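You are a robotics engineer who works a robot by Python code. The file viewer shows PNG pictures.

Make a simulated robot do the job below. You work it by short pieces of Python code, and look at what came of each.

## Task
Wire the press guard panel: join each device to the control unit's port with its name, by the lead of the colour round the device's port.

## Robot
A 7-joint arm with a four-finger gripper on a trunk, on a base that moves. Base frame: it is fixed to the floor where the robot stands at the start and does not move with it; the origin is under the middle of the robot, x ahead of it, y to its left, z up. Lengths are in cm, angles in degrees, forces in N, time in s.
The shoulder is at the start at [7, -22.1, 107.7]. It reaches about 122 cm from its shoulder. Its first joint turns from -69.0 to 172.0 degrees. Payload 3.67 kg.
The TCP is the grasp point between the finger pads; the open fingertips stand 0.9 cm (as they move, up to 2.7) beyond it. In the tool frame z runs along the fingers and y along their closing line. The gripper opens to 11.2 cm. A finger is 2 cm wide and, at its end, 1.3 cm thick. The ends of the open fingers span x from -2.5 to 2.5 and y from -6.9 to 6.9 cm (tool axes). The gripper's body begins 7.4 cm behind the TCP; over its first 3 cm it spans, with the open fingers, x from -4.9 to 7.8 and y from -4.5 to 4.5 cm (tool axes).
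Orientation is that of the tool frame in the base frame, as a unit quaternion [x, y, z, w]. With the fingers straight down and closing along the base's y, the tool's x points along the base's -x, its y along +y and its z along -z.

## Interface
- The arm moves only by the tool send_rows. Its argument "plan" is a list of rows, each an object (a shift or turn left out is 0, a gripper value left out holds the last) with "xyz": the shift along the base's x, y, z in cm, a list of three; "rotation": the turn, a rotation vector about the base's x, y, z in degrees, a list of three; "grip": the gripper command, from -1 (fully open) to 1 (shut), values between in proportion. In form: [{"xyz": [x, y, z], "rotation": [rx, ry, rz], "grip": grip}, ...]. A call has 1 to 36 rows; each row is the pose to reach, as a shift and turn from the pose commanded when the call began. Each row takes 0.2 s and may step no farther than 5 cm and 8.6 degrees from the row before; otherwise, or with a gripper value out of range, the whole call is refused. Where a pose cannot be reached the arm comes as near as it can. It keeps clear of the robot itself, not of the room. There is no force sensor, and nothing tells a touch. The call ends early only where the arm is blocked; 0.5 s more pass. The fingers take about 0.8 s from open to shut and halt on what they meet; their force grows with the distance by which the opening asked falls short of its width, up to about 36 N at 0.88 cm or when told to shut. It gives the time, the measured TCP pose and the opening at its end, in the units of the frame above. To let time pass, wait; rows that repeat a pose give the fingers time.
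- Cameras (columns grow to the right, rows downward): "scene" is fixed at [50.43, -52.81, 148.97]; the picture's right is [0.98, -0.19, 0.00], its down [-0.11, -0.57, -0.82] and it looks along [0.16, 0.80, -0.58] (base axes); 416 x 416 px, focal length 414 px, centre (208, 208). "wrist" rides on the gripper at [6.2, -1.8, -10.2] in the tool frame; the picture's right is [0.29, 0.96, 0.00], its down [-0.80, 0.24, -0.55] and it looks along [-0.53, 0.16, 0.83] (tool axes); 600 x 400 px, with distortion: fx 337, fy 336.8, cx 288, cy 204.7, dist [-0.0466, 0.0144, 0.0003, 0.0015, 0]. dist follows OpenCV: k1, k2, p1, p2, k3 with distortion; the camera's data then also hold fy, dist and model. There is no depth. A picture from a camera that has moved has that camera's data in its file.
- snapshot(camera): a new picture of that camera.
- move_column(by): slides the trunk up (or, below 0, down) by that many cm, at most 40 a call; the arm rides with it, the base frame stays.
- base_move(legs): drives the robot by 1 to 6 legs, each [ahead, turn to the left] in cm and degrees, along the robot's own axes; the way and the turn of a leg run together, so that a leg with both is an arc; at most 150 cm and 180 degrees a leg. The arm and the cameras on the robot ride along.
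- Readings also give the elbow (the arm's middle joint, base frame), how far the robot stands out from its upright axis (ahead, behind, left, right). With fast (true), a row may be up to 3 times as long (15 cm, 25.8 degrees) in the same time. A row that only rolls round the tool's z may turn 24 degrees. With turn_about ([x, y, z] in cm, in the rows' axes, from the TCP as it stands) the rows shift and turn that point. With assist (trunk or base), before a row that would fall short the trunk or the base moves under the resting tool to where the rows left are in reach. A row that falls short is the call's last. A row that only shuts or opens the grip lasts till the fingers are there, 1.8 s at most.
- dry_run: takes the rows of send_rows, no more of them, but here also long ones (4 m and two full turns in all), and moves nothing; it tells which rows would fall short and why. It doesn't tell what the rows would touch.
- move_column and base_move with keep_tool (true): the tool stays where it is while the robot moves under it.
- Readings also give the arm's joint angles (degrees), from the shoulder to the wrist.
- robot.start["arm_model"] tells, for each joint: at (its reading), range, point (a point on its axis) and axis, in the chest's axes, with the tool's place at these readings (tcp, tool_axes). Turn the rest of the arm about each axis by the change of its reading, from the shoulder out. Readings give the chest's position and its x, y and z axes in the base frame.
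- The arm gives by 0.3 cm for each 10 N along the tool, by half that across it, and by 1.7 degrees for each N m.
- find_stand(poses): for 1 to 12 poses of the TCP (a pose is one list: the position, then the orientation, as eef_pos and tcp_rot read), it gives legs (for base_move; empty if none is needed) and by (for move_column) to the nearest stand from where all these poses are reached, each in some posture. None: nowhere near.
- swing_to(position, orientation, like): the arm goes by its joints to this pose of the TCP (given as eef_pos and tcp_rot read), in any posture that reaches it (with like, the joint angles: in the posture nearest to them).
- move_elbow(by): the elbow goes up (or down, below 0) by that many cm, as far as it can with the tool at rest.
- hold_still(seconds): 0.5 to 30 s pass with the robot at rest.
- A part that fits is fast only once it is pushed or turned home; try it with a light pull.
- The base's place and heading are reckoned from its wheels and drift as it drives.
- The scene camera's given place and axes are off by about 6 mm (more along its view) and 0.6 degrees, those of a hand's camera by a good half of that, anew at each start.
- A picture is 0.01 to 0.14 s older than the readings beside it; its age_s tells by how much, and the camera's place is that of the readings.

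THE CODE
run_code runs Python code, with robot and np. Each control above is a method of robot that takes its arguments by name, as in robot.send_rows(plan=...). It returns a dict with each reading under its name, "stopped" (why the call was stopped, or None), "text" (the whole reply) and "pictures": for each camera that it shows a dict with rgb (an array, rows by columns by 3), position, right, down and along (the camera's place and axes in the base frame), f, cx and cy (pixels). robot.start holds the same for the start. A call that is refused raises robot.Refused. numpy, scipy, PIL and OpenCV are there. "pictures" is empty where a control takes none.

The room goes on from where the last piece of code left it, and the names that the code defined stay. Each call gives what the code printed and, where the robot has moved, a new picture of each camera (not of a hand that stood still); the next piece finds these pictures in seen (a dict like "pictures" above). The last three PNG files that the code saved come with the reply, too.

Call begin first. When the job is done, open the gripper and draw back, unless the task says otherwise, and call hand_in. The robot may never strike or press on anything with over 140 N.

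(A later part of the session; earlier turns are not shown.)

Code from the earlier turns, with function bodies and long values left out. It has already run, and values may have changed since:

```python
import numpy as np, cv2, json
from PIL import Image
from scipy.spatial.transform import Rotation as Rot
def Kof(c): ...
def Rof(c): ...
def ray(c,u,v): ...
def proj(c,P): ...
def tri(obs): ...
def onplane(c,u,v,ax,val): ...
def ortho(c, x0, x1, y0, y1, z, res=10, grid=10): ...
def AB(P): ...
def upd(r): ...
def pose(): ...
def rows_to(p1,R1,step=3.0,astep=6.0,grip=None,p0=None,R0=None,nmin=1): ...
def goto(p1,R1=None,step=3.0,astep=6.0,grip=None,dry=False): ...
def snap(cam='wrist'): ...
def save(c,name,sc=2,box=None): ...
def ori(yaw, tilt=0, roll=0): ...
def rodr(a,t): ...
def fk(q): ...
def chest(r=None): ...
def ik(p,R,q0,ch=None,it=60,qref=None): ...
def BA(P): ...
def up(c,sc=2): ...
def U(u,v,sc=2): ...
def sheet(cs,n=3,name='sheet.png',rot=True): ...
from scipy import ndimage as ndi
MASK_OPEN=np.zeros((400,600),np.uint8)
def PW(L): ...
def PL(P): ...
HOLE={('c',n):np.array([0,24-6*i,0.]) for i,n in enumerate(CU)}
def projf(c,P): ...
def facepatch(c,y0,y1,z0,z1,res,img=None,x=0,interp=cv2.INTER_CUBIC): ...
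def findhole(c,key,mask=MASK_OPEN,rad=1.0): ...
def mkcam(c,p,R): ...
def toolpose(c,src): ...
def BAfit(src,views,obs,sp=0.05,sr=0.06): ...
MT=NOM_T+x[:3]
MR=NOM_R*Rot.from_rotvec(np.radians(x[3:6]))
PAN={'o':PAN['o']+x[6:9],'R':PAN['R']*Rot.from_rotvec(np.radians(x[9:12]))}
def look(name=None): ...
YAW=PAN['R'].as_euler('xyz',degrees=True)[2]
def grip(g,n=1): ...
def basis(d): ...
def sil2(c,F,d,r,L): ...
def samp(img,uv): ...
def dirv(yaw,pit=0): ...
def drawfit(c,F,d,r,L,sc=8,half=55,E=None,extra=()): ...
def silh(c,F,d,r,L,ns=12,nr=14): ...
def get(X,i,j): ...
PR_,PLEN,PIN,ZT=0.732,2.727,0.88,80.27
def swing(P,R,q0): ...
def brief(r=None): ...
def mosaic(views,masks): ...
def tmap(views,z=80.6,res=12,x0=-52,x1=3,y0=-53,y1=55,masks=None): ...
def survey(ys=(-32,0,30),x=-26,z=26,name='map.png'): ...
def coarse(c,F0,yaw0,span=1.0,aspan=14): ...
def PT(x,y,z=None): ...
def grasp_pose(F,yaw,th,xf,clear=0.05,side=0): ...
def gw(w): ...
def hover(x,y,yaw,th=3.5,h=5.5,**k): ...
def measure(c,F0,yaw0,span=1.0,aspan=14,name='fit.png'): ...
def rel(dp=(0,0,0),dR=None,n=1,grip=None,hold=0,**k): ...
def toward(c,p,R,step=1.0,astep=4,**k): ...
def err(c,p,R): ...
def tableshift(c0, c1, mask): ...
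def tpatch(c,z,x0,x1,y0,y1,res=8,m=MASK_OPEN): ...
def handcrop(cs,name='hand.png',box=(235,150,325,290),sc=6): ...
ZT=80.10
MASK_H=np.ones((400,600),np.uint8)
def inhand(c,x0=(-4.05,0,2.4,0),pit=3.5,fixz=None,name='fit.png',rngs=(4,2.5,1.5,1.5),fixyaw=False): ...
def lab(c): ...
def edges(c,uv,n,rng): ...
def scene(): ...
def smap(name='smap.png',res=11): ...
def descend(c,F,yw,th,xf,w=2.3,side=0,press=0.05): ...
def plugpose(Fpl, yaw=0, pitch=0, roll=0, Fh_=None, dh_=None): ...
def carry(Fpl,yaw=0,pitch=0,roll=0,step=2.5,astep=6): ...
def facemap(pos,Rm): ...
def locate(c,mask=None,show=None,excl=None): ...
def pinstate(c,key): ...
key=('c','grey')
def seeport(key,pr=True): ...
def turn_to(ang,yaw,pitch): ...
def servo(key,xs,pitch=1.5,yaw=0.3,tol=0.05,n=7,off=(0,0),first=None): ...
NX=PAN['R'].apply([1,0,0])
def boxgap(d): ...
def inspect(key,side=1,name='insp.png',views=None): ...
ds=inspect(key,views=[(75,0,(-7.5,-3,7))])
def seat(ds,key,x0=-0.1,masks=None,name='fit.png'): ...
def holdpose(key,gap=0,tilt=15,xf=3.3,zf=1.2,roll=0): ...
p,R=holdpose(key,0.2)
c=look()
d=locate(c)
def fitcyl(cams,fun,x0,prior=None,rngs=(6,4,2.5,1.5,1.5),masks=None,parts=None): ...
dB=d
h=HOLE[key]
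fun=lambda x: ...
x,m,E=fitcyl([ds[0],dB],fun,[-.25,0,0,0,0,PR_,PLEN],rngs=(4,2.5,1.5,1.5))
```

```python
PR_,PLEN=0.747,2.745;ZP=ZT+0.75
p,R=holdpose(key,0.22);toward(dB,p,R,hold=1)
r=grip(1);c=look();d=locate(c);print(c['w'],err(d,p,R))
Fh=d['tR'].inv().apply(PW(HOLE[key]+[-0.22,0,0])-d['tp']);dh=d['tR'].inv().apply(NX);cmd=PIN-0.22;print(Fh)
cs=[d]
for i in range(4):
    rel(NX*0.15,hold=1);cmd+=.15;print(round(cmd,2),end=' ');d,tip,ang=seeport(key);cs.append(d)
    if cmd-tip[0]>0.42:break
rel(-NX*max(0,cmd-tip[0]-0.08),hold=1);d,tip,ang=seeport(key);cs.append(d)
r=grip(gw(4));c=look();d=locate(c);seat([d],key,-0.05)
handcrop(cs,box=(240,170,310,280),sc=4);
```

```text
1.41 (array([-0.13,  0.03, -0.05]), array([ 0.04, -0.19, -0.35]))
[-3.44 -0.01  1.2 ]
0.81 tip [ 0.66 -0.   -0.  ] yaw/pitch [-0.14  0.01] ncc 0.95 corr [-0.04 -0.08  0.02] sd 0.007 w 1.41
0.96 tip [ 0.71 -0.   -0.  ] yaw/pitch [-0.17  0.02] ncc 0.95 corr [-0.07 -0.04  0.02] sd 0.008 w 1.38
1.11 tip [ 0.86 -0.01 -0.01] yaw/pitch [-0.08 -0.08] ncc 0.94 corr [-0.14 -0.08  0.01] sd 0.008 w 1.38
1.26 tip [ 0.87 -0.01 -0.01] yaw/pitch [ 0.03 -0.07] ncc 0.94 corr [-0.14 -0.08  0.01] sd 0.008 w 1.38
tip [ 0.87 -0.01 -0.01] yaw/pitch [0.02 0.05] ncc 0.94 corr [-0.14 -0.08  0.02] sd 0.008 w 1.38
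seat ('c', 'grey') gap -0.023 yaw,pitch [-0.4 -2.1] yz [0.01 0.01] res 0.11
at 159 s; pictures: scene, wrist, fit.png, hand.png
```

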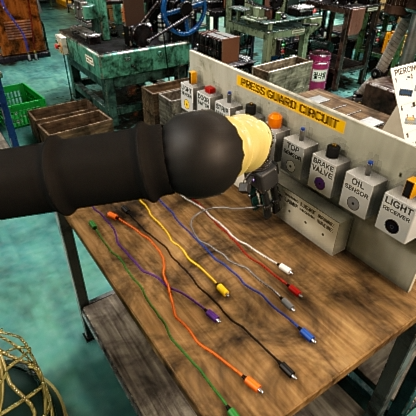

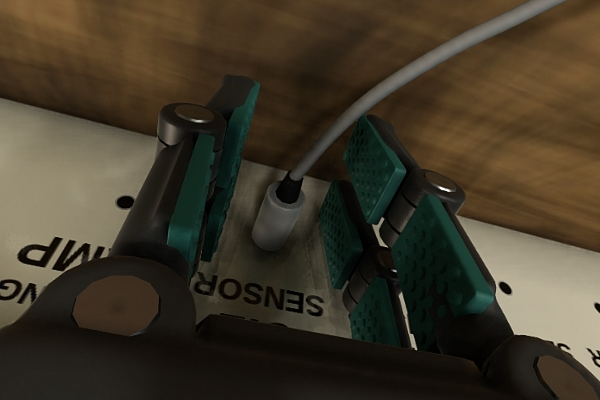

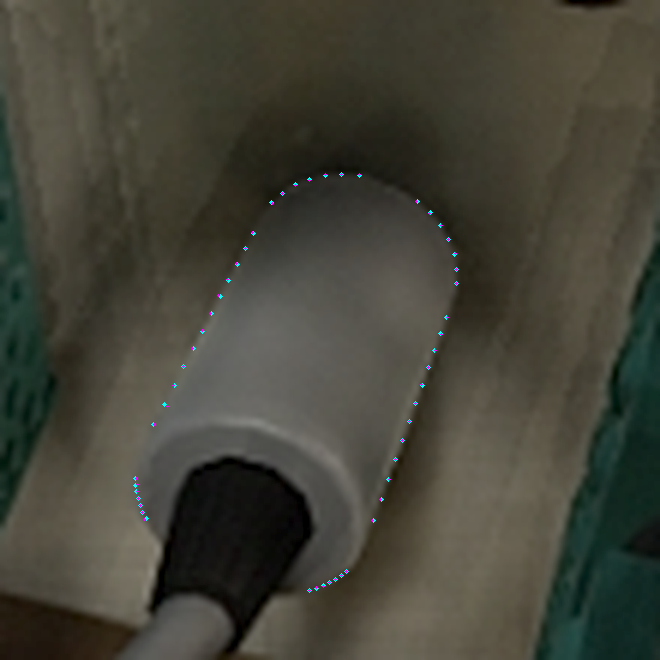

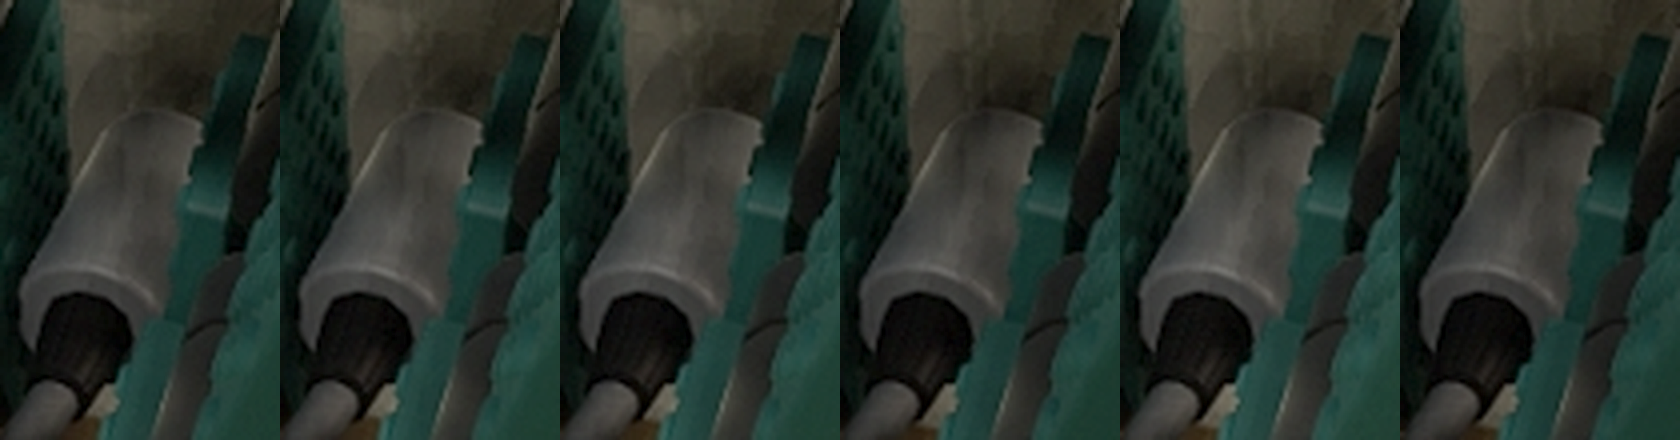

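```python
def mask_w(w):
    # free part of the picture with the fingers about 4 cm open or less
    m=np.zeros((400,600),np.uint8)
    cv2.fillPoly(m,[np.array(p) for p in ([(0,0),(150,0),(150,150),(108,251),(100,251),(48,278),(22,308),(0,320)],[(228,200),(245,150),(315,150),(315,260),(335,290),(343,332),(208,308),(224,262)],[(502,292),(510,333),(540,331),(599,358),(599,0),(400,0),(420,150),(470,170)])],1)
    return m
MASK_4=mask_w(4)
def plugmask(c,keys):
    m=np.ones((400,600),np.uint8)
    for k in keys:
        h=HOLE[k];a=np.linspace(0,2*np.pi,12)
        P=np.array([h+[x,1.15*np.cos(t),1.15*np.sin(t)] for x in(0,-4.5) for t in a]);uv=projf(c,PW(P))
        if (uv[:,0]>-900).all():cv2.fillConvexPoly(m,cv2.convexHull(uv.astype(np.int32)),0)
    return m
DONE=[('c','grey')]
def seeport(key,pr=True):
    c=look();d=locate(c,excl=plugmask(c,[k for k in DONE if k!=key]));tip,ang=pinstate(d,key)
    if pr:print('tip',tip,'yaw/pitch',ang.round(1),'ncc',round(d.get('ncc',0),2),'corr',d.get('corr',np.zeros(3))[:3],'sd',d.get('sd',np.zeros(3))[:3].max().round(3),'w',c['w'])
    return d,tip,ang
def seeopen(key,x0=-0.1,name=None):
    c=look();d=locate(c,MASK_4,excl=plugmask(c,DONE+[key]));return d,seat([d],key,x0,name=name)
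def pushhome(key,gap,d,roll=0):
    global Fh,dh
    p,R=holdpose(key,max(gap,0),roll=roll);toward(d,p,R,step=.5,hold=1)
    c=look();d=locate(c,MASK_4,excl=plugmask(c,DONE+[key]));e=err(d,p,R)[0]
    if np.abs(e).max()>0.12:toward(d,p,R,hold=1);c=look();d=locate(c,MASK_4,excl=plugmask(c,DONE+[key]))
    Fh=d['tR'].inv().apply(PW(HOLE[key]+[-gap,0,0])-d['tp']);dh=d['tR'].inv().apply(NX);cmd=PIN-gap
    grip(1);print('held',end=' ');d,tip,ang=seeport(key);last=-9
    for i in range(6):
        stp=max(gap,0)+0.25 if i==0 else 0.13
        rel(NX*stp,n=2,hold=1);cmd+=stp;print(round(cmd,2),end=' ');d,tip,ang=seeport(key)
        if (tip[0]-last<0.03 and cmd-tip[0]>0.35) or cmd-tip[0]>0.55:break
        last=tip[0]
    top=tip[0];back=cmd-top+0.08
    rel(-NX*back,n=2,hold=1);print('pull',end=' ');d,tip,ang=seeport(key);print('gave',round(top-tip[0],3))
    rel(NX*0.4,n=2,hold=1);rel(-NX*0.25,hold=1)
    grip(gw(4));return seeopen(key,0,name='seat.png')
d,x=pushhome(key,0,d)
def clear_up(h=9):
    rel(-NX*0.5+[0,0,0.5],n=1);rel(-NX*3+[0,0,h],n=5)
clear_up();brief()
```

```text
held tip [ 0.81 -0.05 -0.08] yaw/pitch [-0.3 -0.1] ncc 0.94 corr [-0.03 -0.04  0.04] sd 0.008 w 1.4
1.13 tip [ 0.81 -0.05 -0.08] yaw/pitch [-0.2 -0.2] ncc 0.94 corr [-0.02 -0.04  0.04] sd 0.008 w 1.4
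1.26 tip [ 0.82 -0.06 -0.08] yaw/pitch [-0.2 -0.1] ncc 0.94 corr [-0.03 -0.04  0.04] sd 0.008 w 1.36
pull tip [ 0.82 -0.06 -0.08] yaw/pitch [-0.  0.] ncc 0.94 corr [-0.08 -0.03 -0.01] sd 0.008 w 1.36
gave 0.002
seat ('c', 'grey') gap -0.016 yaw,pitch [ 0.2 -1.7] yz [0.01 0.  ] res 0.11
t 167.4 PL [-6.97 -5.95  9.79] w 3.94 J [112, 42, 58, 94, -86, -63, 51] elb [-47. -37.  44.] stop None
at 167 s; pictures: scene, wrist, seat.png
```

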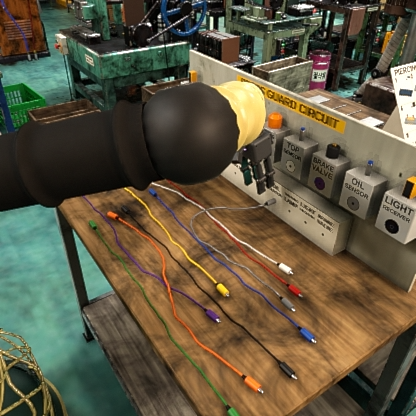

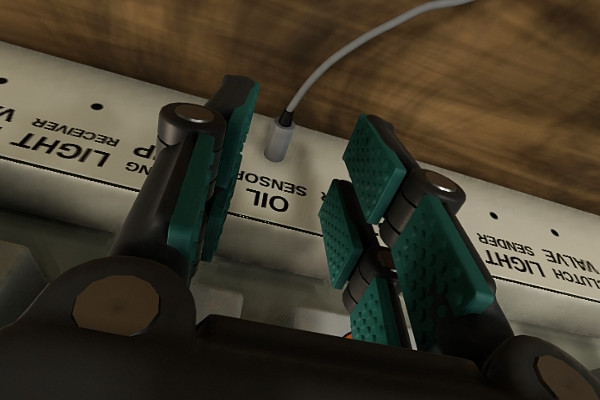

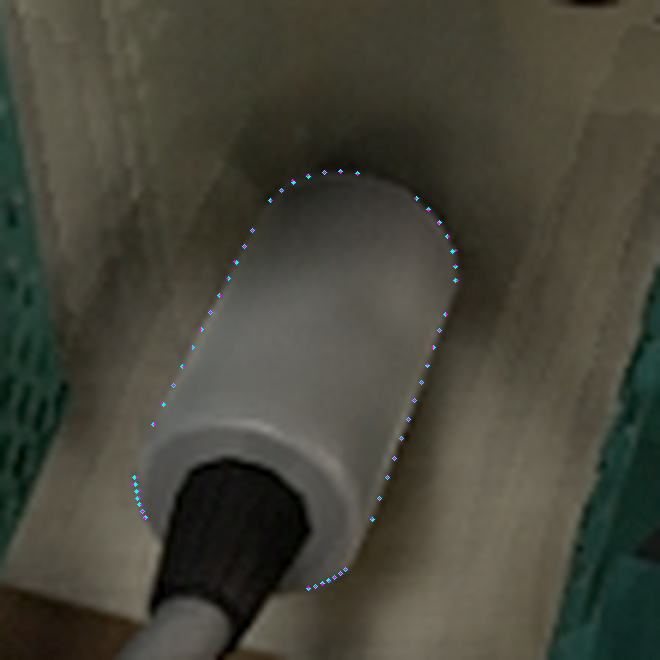

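```python
def grasp_pose(F,yaw,th,xf,clear=0.05,side=0):
    R=ori(yaw,th);t=np.radians(th)
    h=clear+2.5*abs(np.sin(t))+2.62*np.cos(t);dz=ZT+h-ZP
    zf=(dz+xf*np.sin(t))/np.cos(t)
    p=np.array([F[0],F[1],ZP])-R.apply([-xf,side,zf]);return p,R,zf
def turnpath(tgt,R,step=4.5,astep=8,grip=None):
    # turns about the vertical through heading 0, never round the back
    pc,Rc=pose();hd=lambda R:np.degrees(np.arctan2(*PAN['R'].inv().apply(R.apply([0,1,0]))[[0,1]]*[-1,1]))
    h0,h1=hd(Rc),hd(R)
    if abs(h1-h0)>150:goto((pc+tgt)/2,ori(YAW+(h0+h1)/2,0),step=step,astep=astep,grip=grip)
    return goto(tgt,R,step=step,astep=astep,grip=grip)
def hover(x,y,yaw,th=3.0,h=5.0,w=6.0,ztr=None,**k):
    F=PT(x,y);p,R,zf=grasp_pose(F,YAW+yaw,th,3.0)
    pc,_=pose();tgt=p+[0,0,h]
    if np.linalg.norm(pc[:2]-tgt[:2])>6:
        turnpath(np.array([tgt[0],tgt[1],ztr or max(tgt[2]+6,min(pc[2],tgt[2]+14))]),R,grip=gw(w))
    r=goto(tgt,R,grip=gw(w));brief();c=look();up(c).save('w.png')
    F,yw=measure(c,F,YAW+yaw,**k);return c,F,yw
goto(PW((-16,-10,12)),ori(YAW,0));c,F,yw=hover(-16.2,-33.1,-90)
```

```text
t 172.7 PL [-16.12 -30.01   3.31] w 5.91 J [116, 58, 46, 93, -80, -70, 120] elb [-57. -47.  42.] stop None
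plug [-16.25 -32.99] yaw -86.6 res 0.45 score 17.3
at 173 s; pictures: scene, wrist, w.png, fit.png
```

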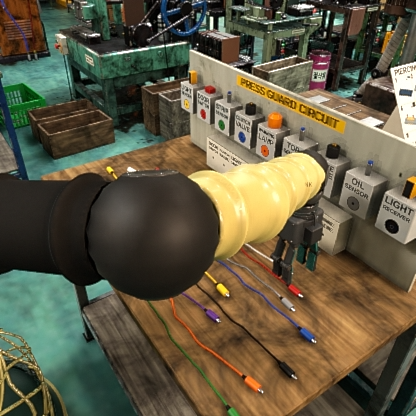

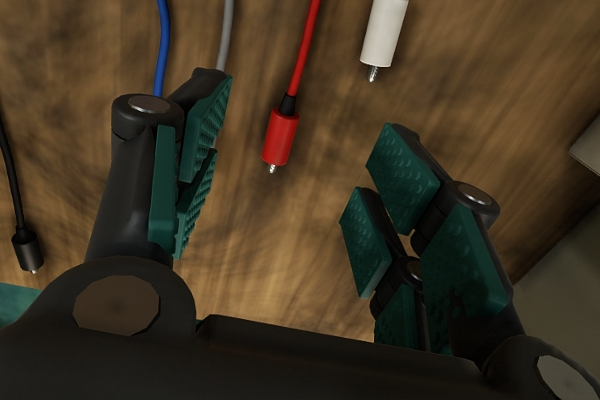

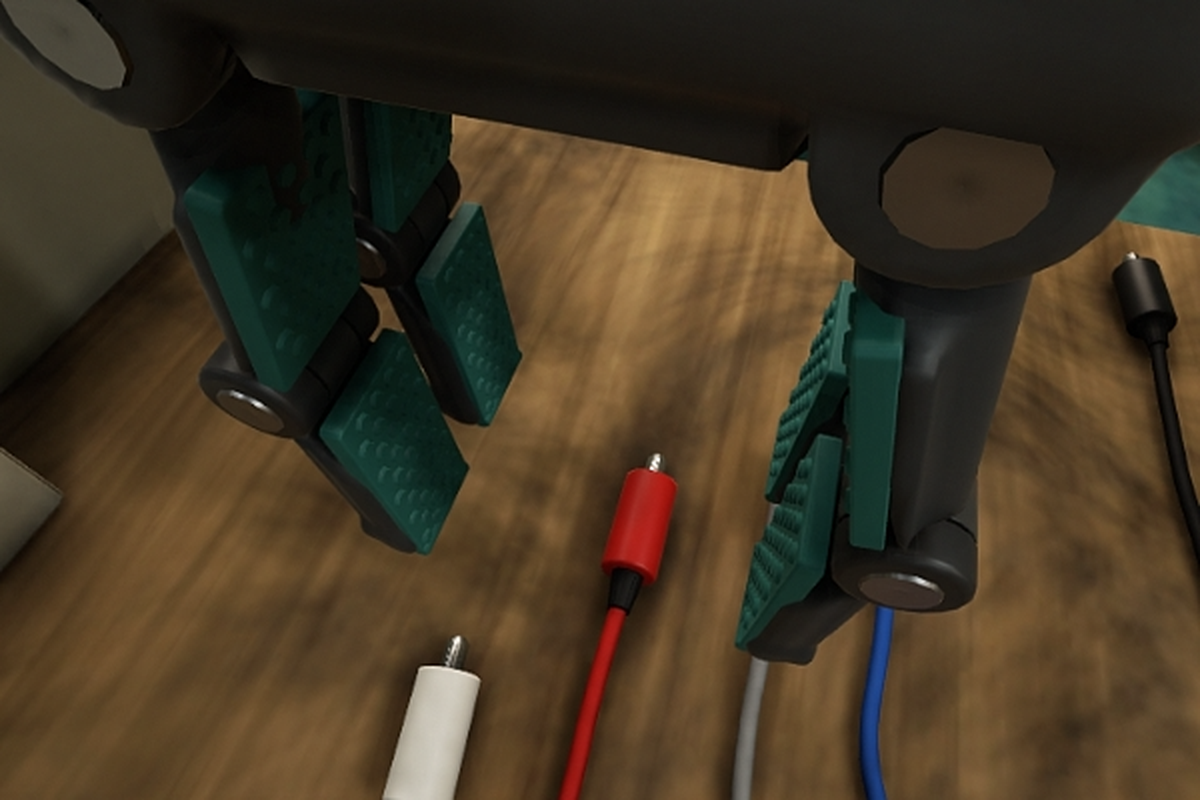

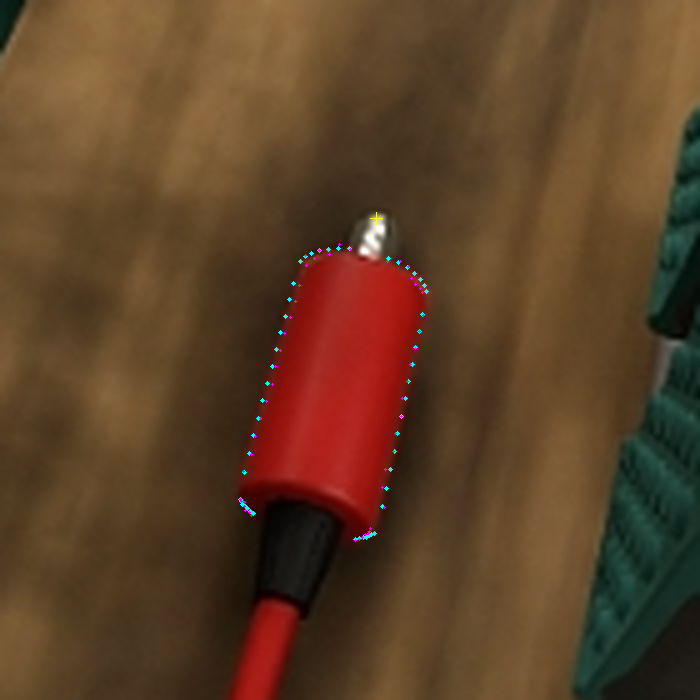

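```python
CM=np.array([[1/3,1/3,1/3],[.8,-.8,0],[.4,.4,-.8]],np.float32)
def edges(c,uv,n,rng):
    if 'f32' not in c:c['f32']=c['rgb'].astype(np.float32)
    ts=np.arange(-rng-2,rng+2.01,.25);S=samp(c['f32'],uv[:,None]+n[:,None]*ts[None,:,None])
    S=(S@CM.T)/(S.mean((1,2))[:,None,None]+15)*40
    g=np.linalg.norm(ndi.gaussian_filter1d(S,2.0,axis=1,order=1),axis=2)*4
    gw_=g*np.exp(-.5*(ts/(rng*0.9))**2);gw_[:,:8]=0;gw_[:,-8:]=0
    i=gw_.argmax(1);k=np.arange(len(i))
    for _ in range(3):i=np.clip(i+(g[k,i+1]>g[k,i]).astype(int)-(g[k,i-1]>g[k,i]).astype(int),2,len(ts)-3)
    a,b,cc=g[k,i-1],g[k,i],g[k,i+1];den=a-2*b+cc;off=np.clip(np.where(den<-1e-6,.5*(a-cc)/np.minimum(den,-1e-6),0),-1,1)
    return uv+n*(ts[i]+off*.25)[:,None],b
F,yw=measure(c,F,yw,span=0)
x,m,E=fitcyl([c],lambda x:(x[:3],dirv(x[3]),PR_,PLEN),[*F,yw],rngs=(2,1.5,1.5));print(x,m)
x,m,E=fitcyl([ds[0],dB],lambda x:(PW(HOLE['c','grey']+[x[0],x[3],x[4]]),PAN['R'].apply(dirv(x[1],x[2])),x[5],x[6]),[-.25,0,0,0,0,PR_,PLEN],rngs=(4,2.5,1.5,1.5));print(x.round(3).tolist(),m)
```

```text
plug [-16.27 -32.96] yaw -87.3 res 0.26 score 0
[ 83.24   4.41  80.66 -65.11] 0.13733388053475853
[-0.199, -0.564, -3.322, 0.022, 0.016, 0.743, 2.767] 0.2048733951247233
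at 173 s; pictures: fit.png
```

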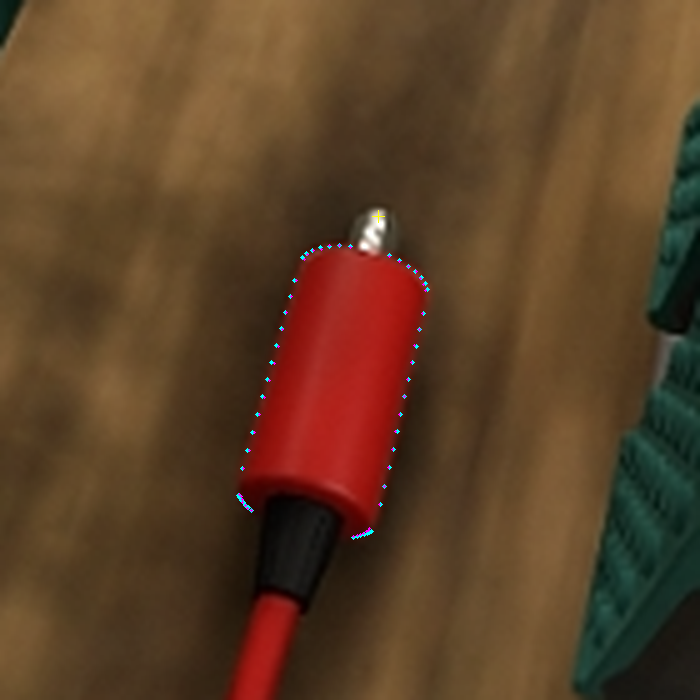

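```python
PR_,PLEN=0.743,2.75
TH_,XF=3.0,4.0
def pick(c,F,yw,th=None,xf=None,w=2.2,side=0,lift=4):
    global Fh,dh,CG
    th=TH_ if th is None else th;xf=xf or XF
    p,R,zf=grasp_pose(F,yw,th,xf,clear=0.0,side=side)
    toward(c,p+[0,0,1.8],R,grip=gw(w),hold=3);c=look()
    if np.abs(err(c,p+[0,0,1.8],R)[0][:2]).max()>.15:toward(c,p+[0,0,1.6],R,hold=1);c=look()
    toward(c,p+[0,0,0.4],R,step=.5,hold=1);c=look();print('above',*err(c,p,R))
    toward(c,p-[0,0,0.12],R,step=.3,hold=1);c=look();e0=err(c,p,R);print('down',*e0)
    grip(1);CG=look();e1=err(CG,p,R);print('closed w',CG['w'],*e1)
    dz=max(0,(e0[0][2]+e1[0][2])/2-0.02);pit=np.degrees(np.arcsin(CG['tR'].apply([-1,0,0])[2]))
    rel((0,0,lift),n=4);c=look();print('w',c['w'])
    Fh,dh=inhand(c,x0=(-xf,0.05,zf+dz,0.5),pit=pit,fixz=zf+dz+0.03,name=None)
    cc=mkcam(c,MT,MR);a=handcrop([CG,c],name=None,sc=5,box=(235,160,315,280));b=drawfit(cc,Fh,dh,PR_,PLEN,sc=6,half=50,extra=[Fh+dh*PIN])
    Image.fromarray(np.hstack([a,b])).save('hand.png');return c
c=pick(c,F,yw,w=2.1)
```

```text
above [0.13 0.14 0.35] [ 0.28 -0.2   0.11]
down [-0.07 -0.07 -0.  ] [-0.04  0.04  0.25]
closed w 1.53 [-0.15 -0.04 -0.06] [-0.01  0.03  0.16]
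w 1.53
in hand [-4.07 -0.02  2.24] yaw -0.8 res 0.17 tip [-4.95 -0.03  2.29]
at 179 s; pictures: scene, wrist, hand.png
```

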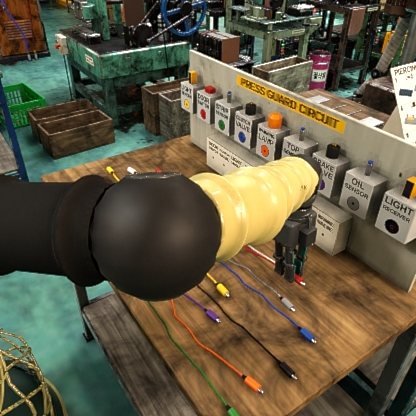

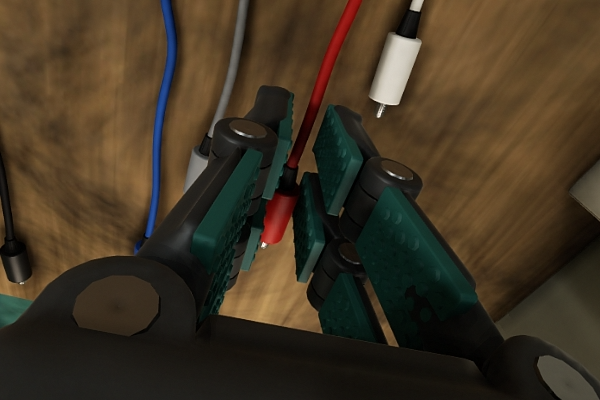

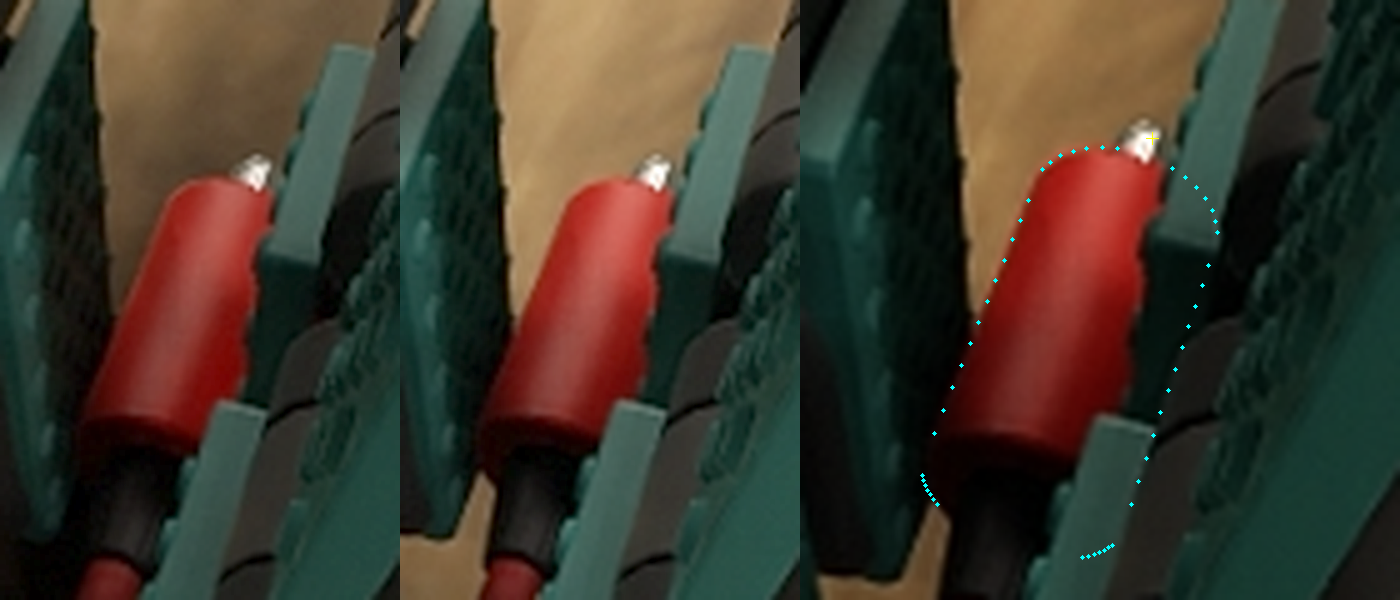

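```python
def inhand(c,x0=(-4.05,0,2.4,0),pit=3.5,fixz=None,name='fit.png',rngs=(4,2.5,1.5,1.5)):
    cc=mkcam(c,MT,MR)
    def fun(x):
        t=np.radians(pit);y=np.radians(x[3])
        return np.array([x[0],x[1],x[2] if fixz is None else fixz]),np.array([-np.cos(t)*np.cos(y),np.sin(y),np.sin(t)*np.cos(y)]),PR_,PLEN
    x,m,E=fitcyl([cc],fun,x0,masks=[MASK_H],rngs=rngs,prior=lambda x:np.array([(x[2]-x0[2])*.3,x[3]/.3,(x[1]-0.03)/.012]))
    F,d,_,_=fun(x);print('in hand',F,'yaw',round(x[3],1),'res',round(m,2),'tip',F+d*PIN)
    if name:Image.fromarray(drawfit(cc,*fun(x),sc=8,half=50,E=E[0],extra=[F+d*PIN])).save(name)
    return F,d
def rehand(c,name='fit.png'):
    global Fh,dh
    Fh,dh=inhand(c,x0=(*Fh,0),pit=np.degrees(np.arcsin(dh[2])),fixz=Fh[2],name=name)
rehand(c,None)
carry((-15,-26,10),-70);carry((-13,-10,20),-35);carry((-10,8,19),0);brief();save(scene(),'s1.png',2.5)
carry((-7,24,10),0);carry((-3,24,0),0,2);brief();smap()
```

```text
in hand [-4.07  0.02  2.24] yaw 0.1 res 0.47 tip [-4.94  0.03  2.29]
t 184.5 PL [-14.16   8.04  21.13] w 1.53 J [117, 32, 65, 94, -70, -78, 57] elb [-45. -30.  50.] stop None
t 189.3 PL [-7.45 23.88  1.71] w 1.53 J [101, 13, 63, 76, -77, -67, 61] elb [-35. -13.  39.] stop None
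at 189 s; pictures: scene, wrist, s1.png, smap.png
```

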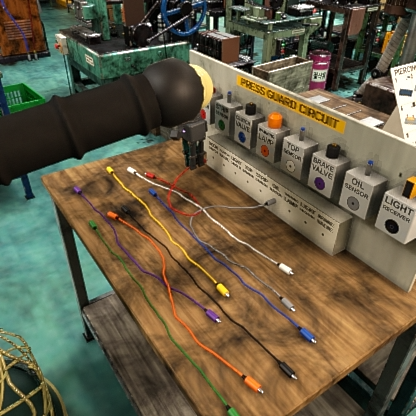

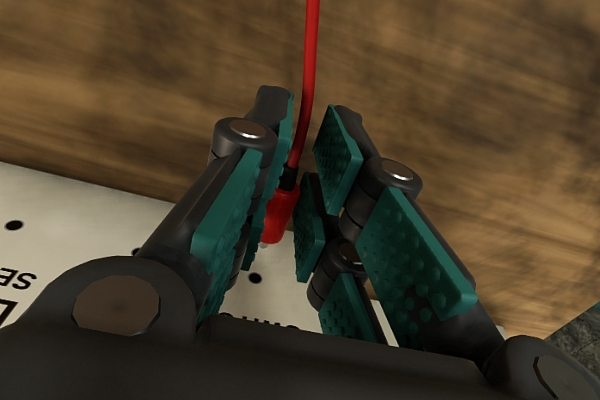

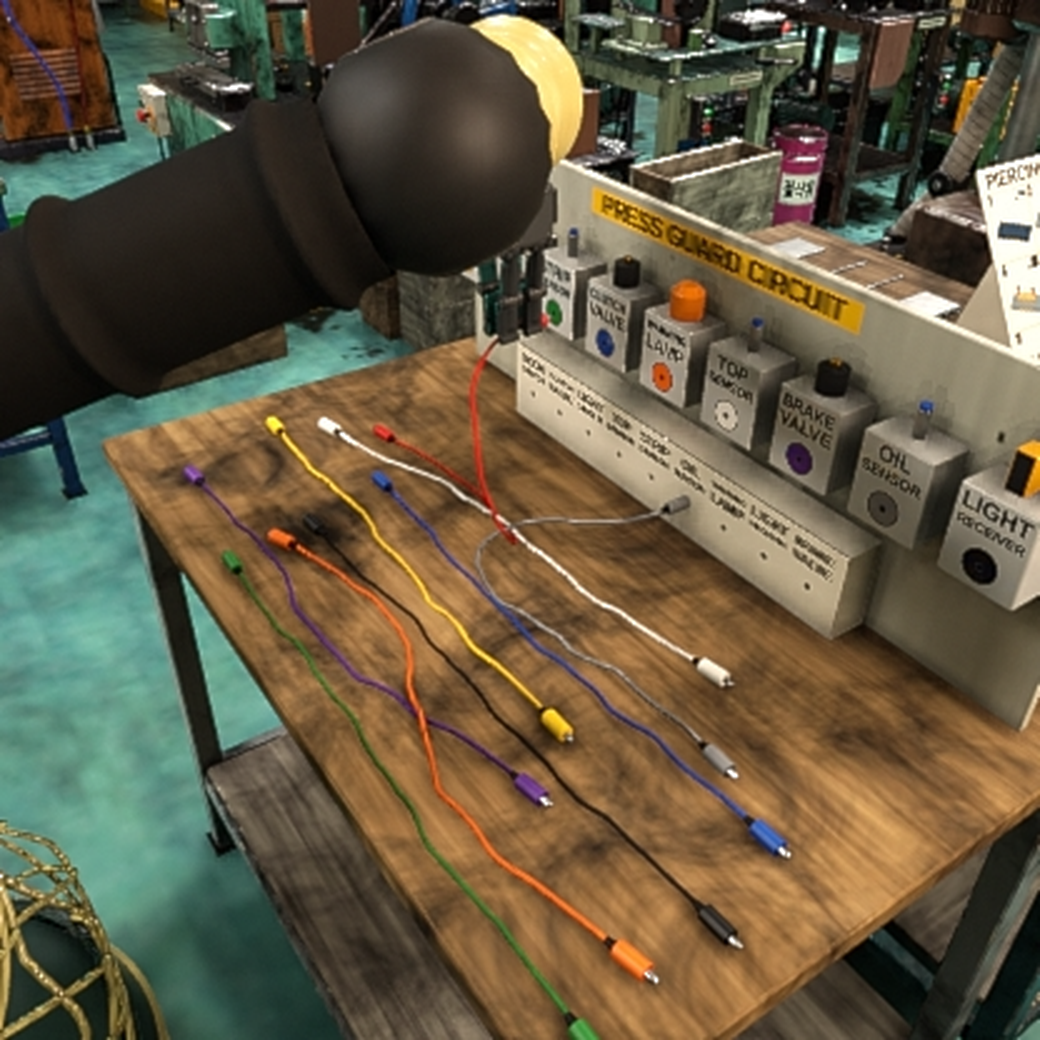

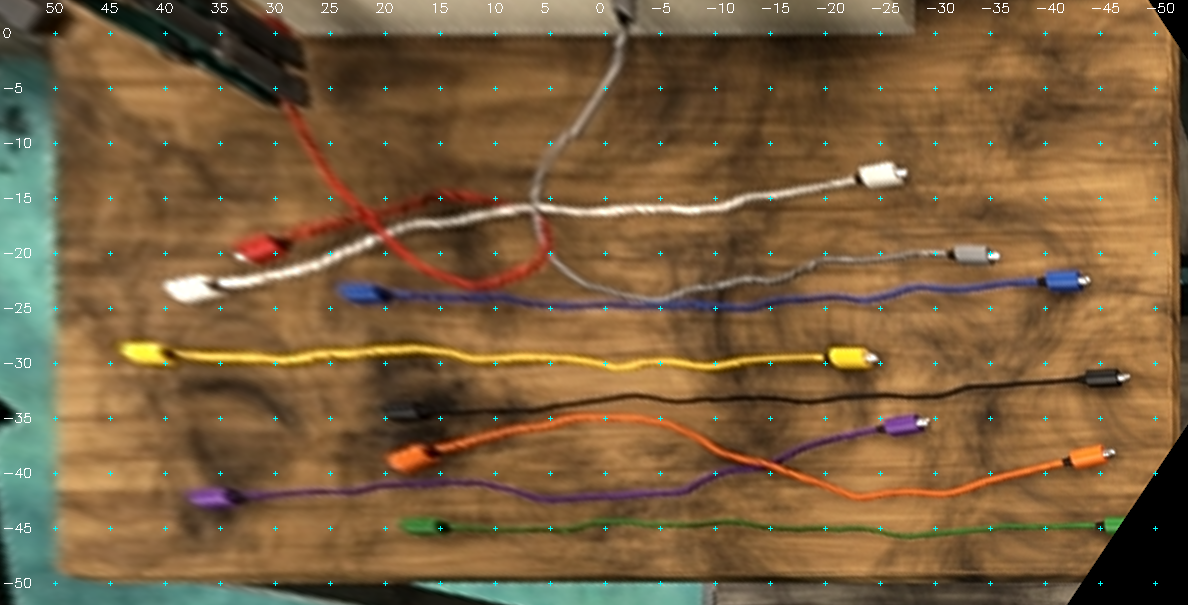

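```python
def start_pin(key,pitch=2.0,depth=0.6):
    c=look();rehand(c,None)
    d,tip,ang=servo(key,-0.3,pitch=pitch,yaw=0);cs=[d];cmd=tip[0];f0=Fh.copy()
    if np.hypot(*tip[1:])>0.1:print('not lined up');return False,cs
    for stp in(0.45,0.3,0.2,0.15,0.15):
        rel(NX*stp,n=2,hold=1);cmd+=stp;print(round(cmd,2),end=' ');d,tip,ang=seeport(key);cs.append(d)
        if tip[0]>depth or cmd-tip[0]>0.38 or (cmd-tip[0]>0.25 and tip[0]<0.2):break
    print('box',boxgap(d));rel(-NX*max(0,cmd-tip[0]-0.08),hold=1)
    F1,_=inhand(d,x0=(*Fh,0),pit=np.degrees(np.arcsin(dh[2])),fixz=Fh[2],name=None);dep=tip[0]-(F1[0]-f0[0]);print('depth',round(dep,2))
    handcrop(cs,box=(240,170,300,280),sc=5);return dep>0.45,dep
key=('c','red');ok,dep=start_pin(key)
```

```text
in hand [-4.04  0.02  2.24] yaw 0.1 res 0.41 tip [-4.92  0.03  2.29]
tip [-2.43 -0.17 -0.08] yaw/pitch [0.2 2.1] ncc 0.96 corr [-0.06 -0.11  0.04] sd 0.032 w 1.53
tip [-0.33  0.11  0.02] yaw/pitch [0.1 2. ] ncc 0.96 corr [-0.06 -0.03 -0.05] sd 0.012 w 1.53
tip [-0.32  0.08 -0.02] yaw/pitch [0.2 2.1] ncc 0.96 corr [-0.08 -0.02 -0.05] sd 0.012 w 1.53
tip [-0.34 -0.03  0.06] yaw/pitch [0.1 2.1] ncc 0.96 corr [-0.08 -0.07 -0.07] sd 0.012 w 1.53
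tip [-0.27  0.04 -0.1 ] yaw/pitch [0.2 2.1] ncc 0.96 corr [-0.12 -0.05  0.04] sd 0.012 w 1.53
tip [-0.24  0.    0.01] yaw/pitch [0.1 2.1] ncc 0.96 corr [-0.07 -0.04 -0.03] sd 0.012 w 1.53
0.21 tip [0.09 0.02 0.05] yaw/pitch [0.3 2. ] ncc 0.96 corr [-0.11 -0.08  0.02] sd 0.01 w 1.53
0.51 tip [0.26 0.02 0.06] yaw/pitch [0.2 1.7] ncc 0.96 corr [-0.04 -0.14  0.12] sd 0.011 w 1.48
0.71 tip [0.33 0.02 0.05] yaw/pitch [0.3 1.8] ncc 0.96 corr [-0.   -0.14  0.05] sd 0.011 w 1.48
0.86 tip [0.42 0.02 0.05] yaw/pitch [0.2 1.8] ncc 0.96 corr [-0.11 -0.09 -0.01] sd 0.01 w 1.48
box 0.48
in hand [-4.03  0.02  2.24] yaw 0.1 res 0.51 tip [-4.9   0.03  2.29]
depth 0.41
at 197 s; pictures: scene, wrist, hand.png
```

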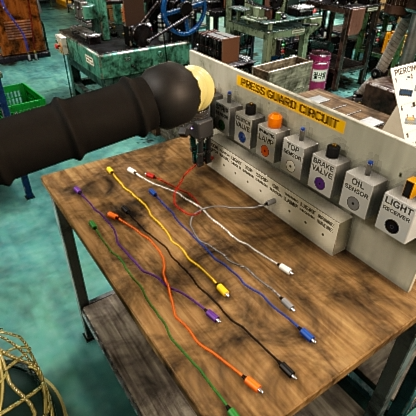

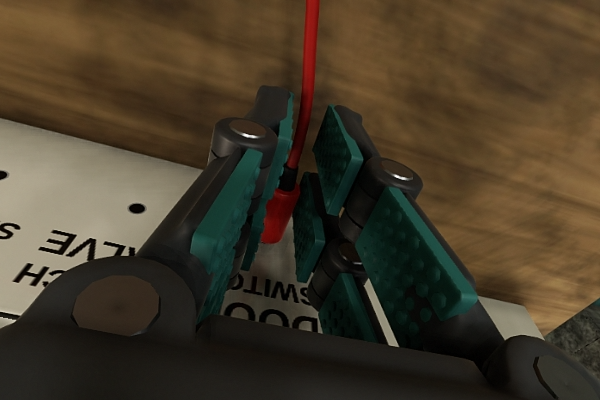

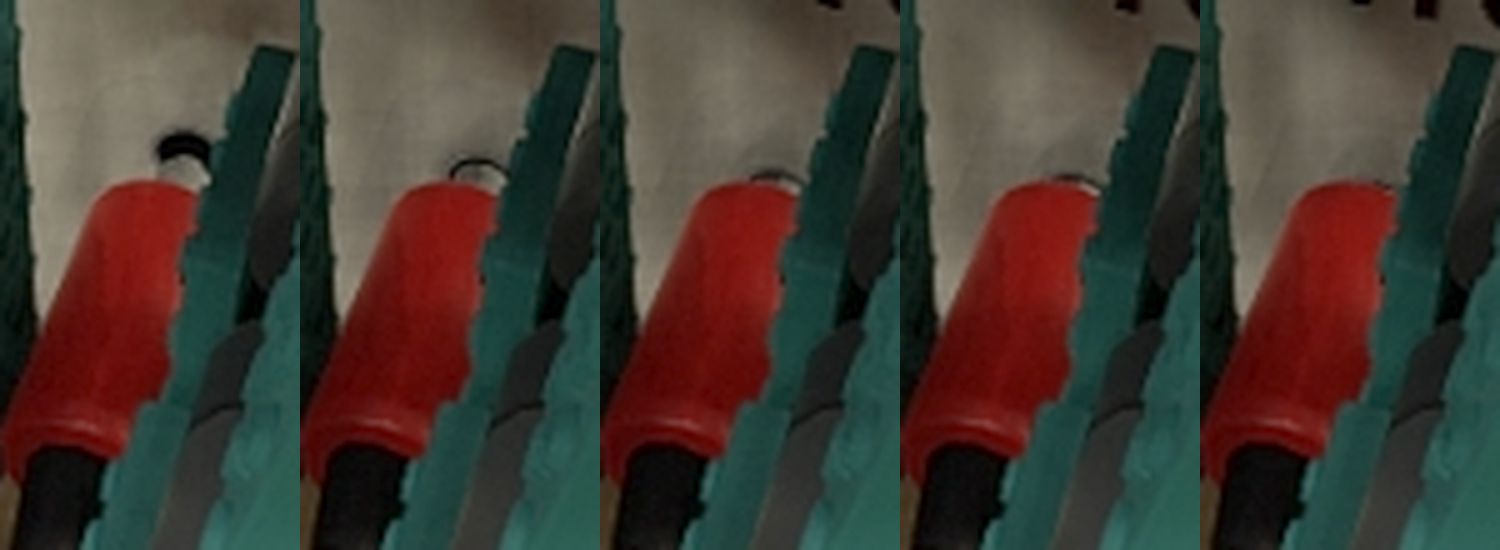

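```python
d,tip,ang=seeport(key);cmd=tip[0]+0.08;cs=[d]
for stp in(0.42,0.15,0.15):
    rel(NX*stp,n=2,hold=1);cmd+=stp;print(round(cmd,2),end=' ');d,tip,ang=seeport(key);cs.append(d)
    if tip[0]>0.62 or cmd-tip[0]>0.6:break
print('box',boxgap(d));rel(-NX*max(0,cmd-tip[0]-0.08),hold=1);d,tip,ang=seeport(key);cs.append(d)
handcrop(cs,box=(240,170,300,280),sc=5);rehand(d,None)
```

```text
tip [0.42 0.02 0.05] yaw/pitch [0.3 1.9] ncc 0.96 corr [-0.14 -0.05  0.02] sd 0.01 w 1.48
0.92 tip [0.45 0.02 0.06] yaw/pitch [0.2 1.6] ncc 0.96 corr [-0.13 -0.1  -0.02] sd 0.01 w 1.48
1.07 tip [0.71 0.01 0.05] yaw/pitch [0.1 1.7] ncc 0.96 corr [-0.08 -0.08 -0.03] sd 0.01 w 1.48
box 0.19
tip [0.71 0.02 0.05] yaw/pitch [0.1 1.8] ncc 0.96 corr [-0.07 -0.12 -0.05] sd 0.01 w 1.48
in hand [-4.03  0.02  2.24] yaw 0.1 res 0.47 tip [-4.9   0.03  2.29]
at 199 s; pictures: scene, wrist, hand.png
```

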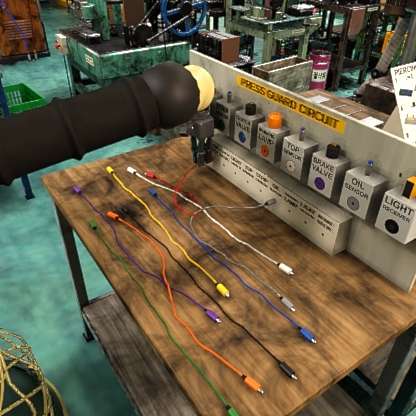

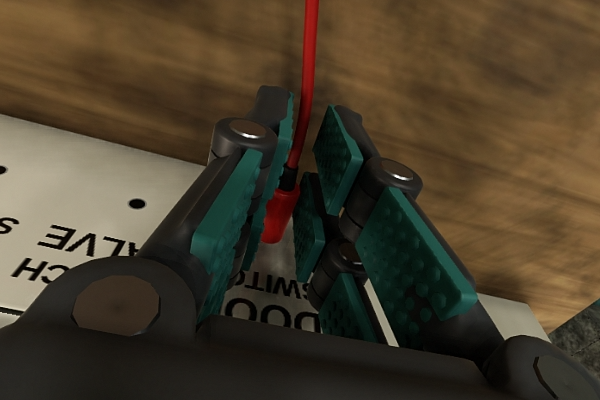

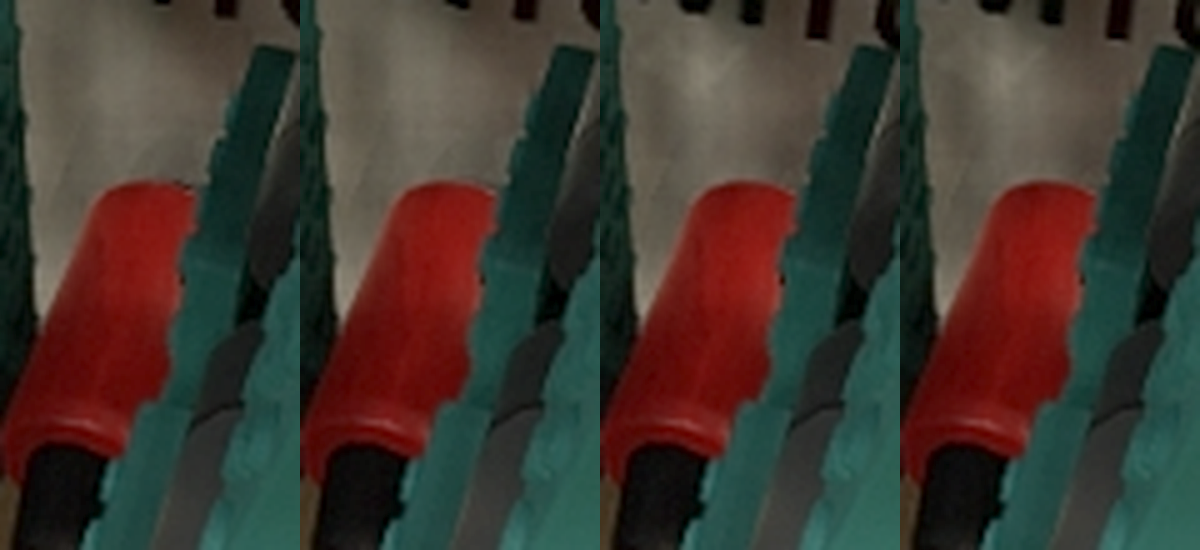

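```python
def finish(key,dep,roll=0,up_=9):
    grip(gw(3.6));gap=PIN-dep
    p,R=holdpose(key,gap,roll=roll)
    goto(p-NX*0.2,R,step=.6,astep=3,grip=gw(4))
    d,x=seeopen(key,-gap,name=None)
    if key not in DONE:DONE.append(key)
    d,x=pushhome(key,-x[0],d,roll)
    return d,x
def pushhome(key,gap,d,roll=0,maxlag=0.7):
    global Fh,dh
    p,R=holdpose(key,max(gap,0),roll=roll);toward(d,p,R,step=.5,hold=1)
    c=look();d=locate(c,MASK_4,excl=plugmask(c,DONE+[key]));e=err(d,p,R)[0]
    if np.abs(e).max()>0.12:toward(d,p,R,hold=1);c=look();d=locate(c,MASK_4,excl=plugmask(c,DONE+[key]))
    grip(1);c=look();d=locate(c,excl=plugmask(c,[k for k in DONE if k!=key]))
    Fh=d['tR'].inv().apply(PW(HOLE[key]+[-gap,0,0])-d['tp']);dh=d['tR'].inv().apply(NX);cmd=PIN-gap;last=-9;print('held',Fh,'w',c['w'])
    for i in range(6):
        stp=max(gap,0)+0.3 if i==0 else 0.13
        rel(NX*stp,n=2,hold=1);cmd+=stp;d,tip,ang=seeport(key,False);print('  cmd',round(cmd,2),'tip',tip)
        if (tip[0]-last<0.03 and cmd-tip[0]>0.42 and tip[0]>PIN-0.06) or cmd-tip[0]>maxlag:break
        last=tip[0]
    top=tip[0];back=cmd-top+0.1
    rel(-NX*back,n=2,hold=1);d,tip,ang=seeport(key,False);print('light pull gave',round(top-tip[0],3))
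    rel(NX*0.45,n=2,hold=1);rel(-NX*0.27,hold=1)
    grip(gw(4));return seeopen(key,0,name='seat.png')
d,x=finish(key,0.71);clear_up();brief()
```

```text
seat ('c', 'red') gap 0.225 yaw,pitch [ 0.3 -1.6] yz [-0.01 -0.  ] res 0.15
held [-3.18  0.05  1.23] w 1.45
  cmd 1.18 tip [ 0.81  0.01 -0.  ]
  cmd 1.31 tip [ 0.83  0.01 -0.  ]
light pull gave 0.011
seat ('c', 'red') gap 0.018 yaw,pitch [ 0.5 -1.3] yz [-0.01 -0.03] res 0.11
t 209.6 PL [-6.88 23.94  9.78] w 3.99 J [109, 15, 62, 83, -83, -64, 67] elb [-38. -14.  46.] stop None
at 210 s; pictures: scene, wrist, seat.png
```

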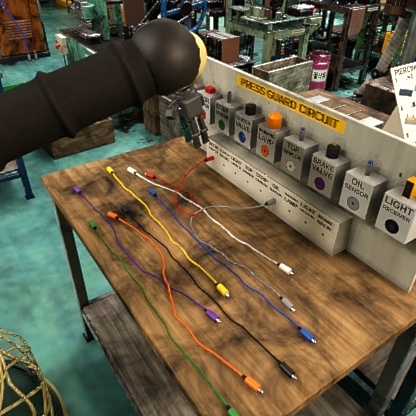

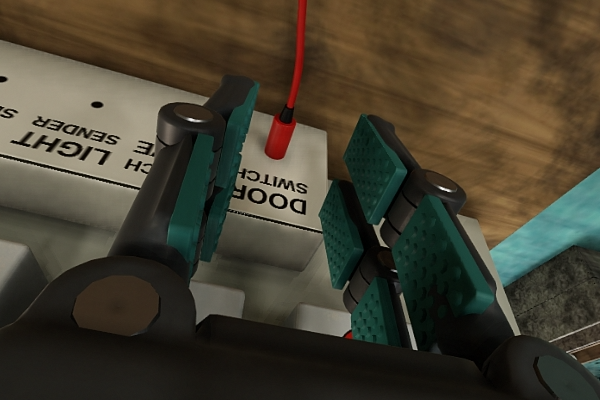

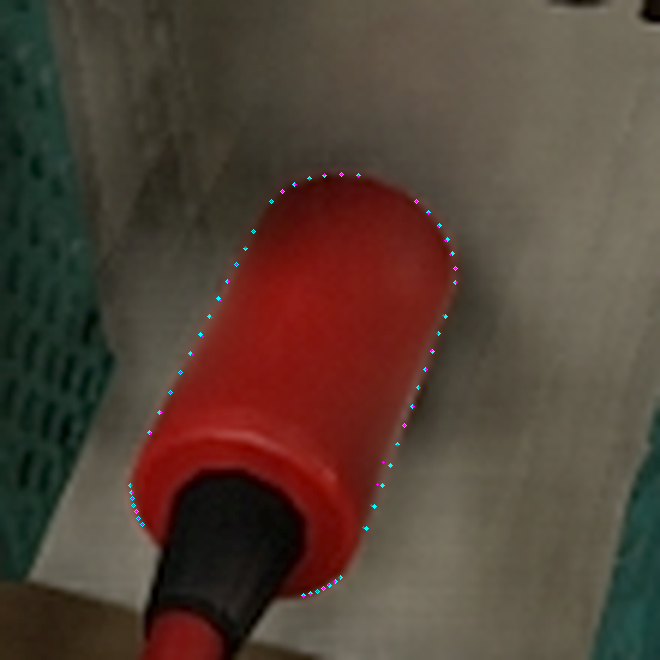

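```python
goto(PW((-16,26,14)),ori(YAW+20,5));c,F,yw=hover(-23.7,38.2,100)
```

```text
t 214.7 PL [-23.2   35.12   3.41] w 5.96 J [99, 11, 72, 91, -80, -71, -21] elb [-35. -11.  38.] stop None
plug [-23.8   38.16] yaw 103.1 res 0.13 score 22.3
at 215 s; pictures: scene, wrist, w.png, fit.png
```

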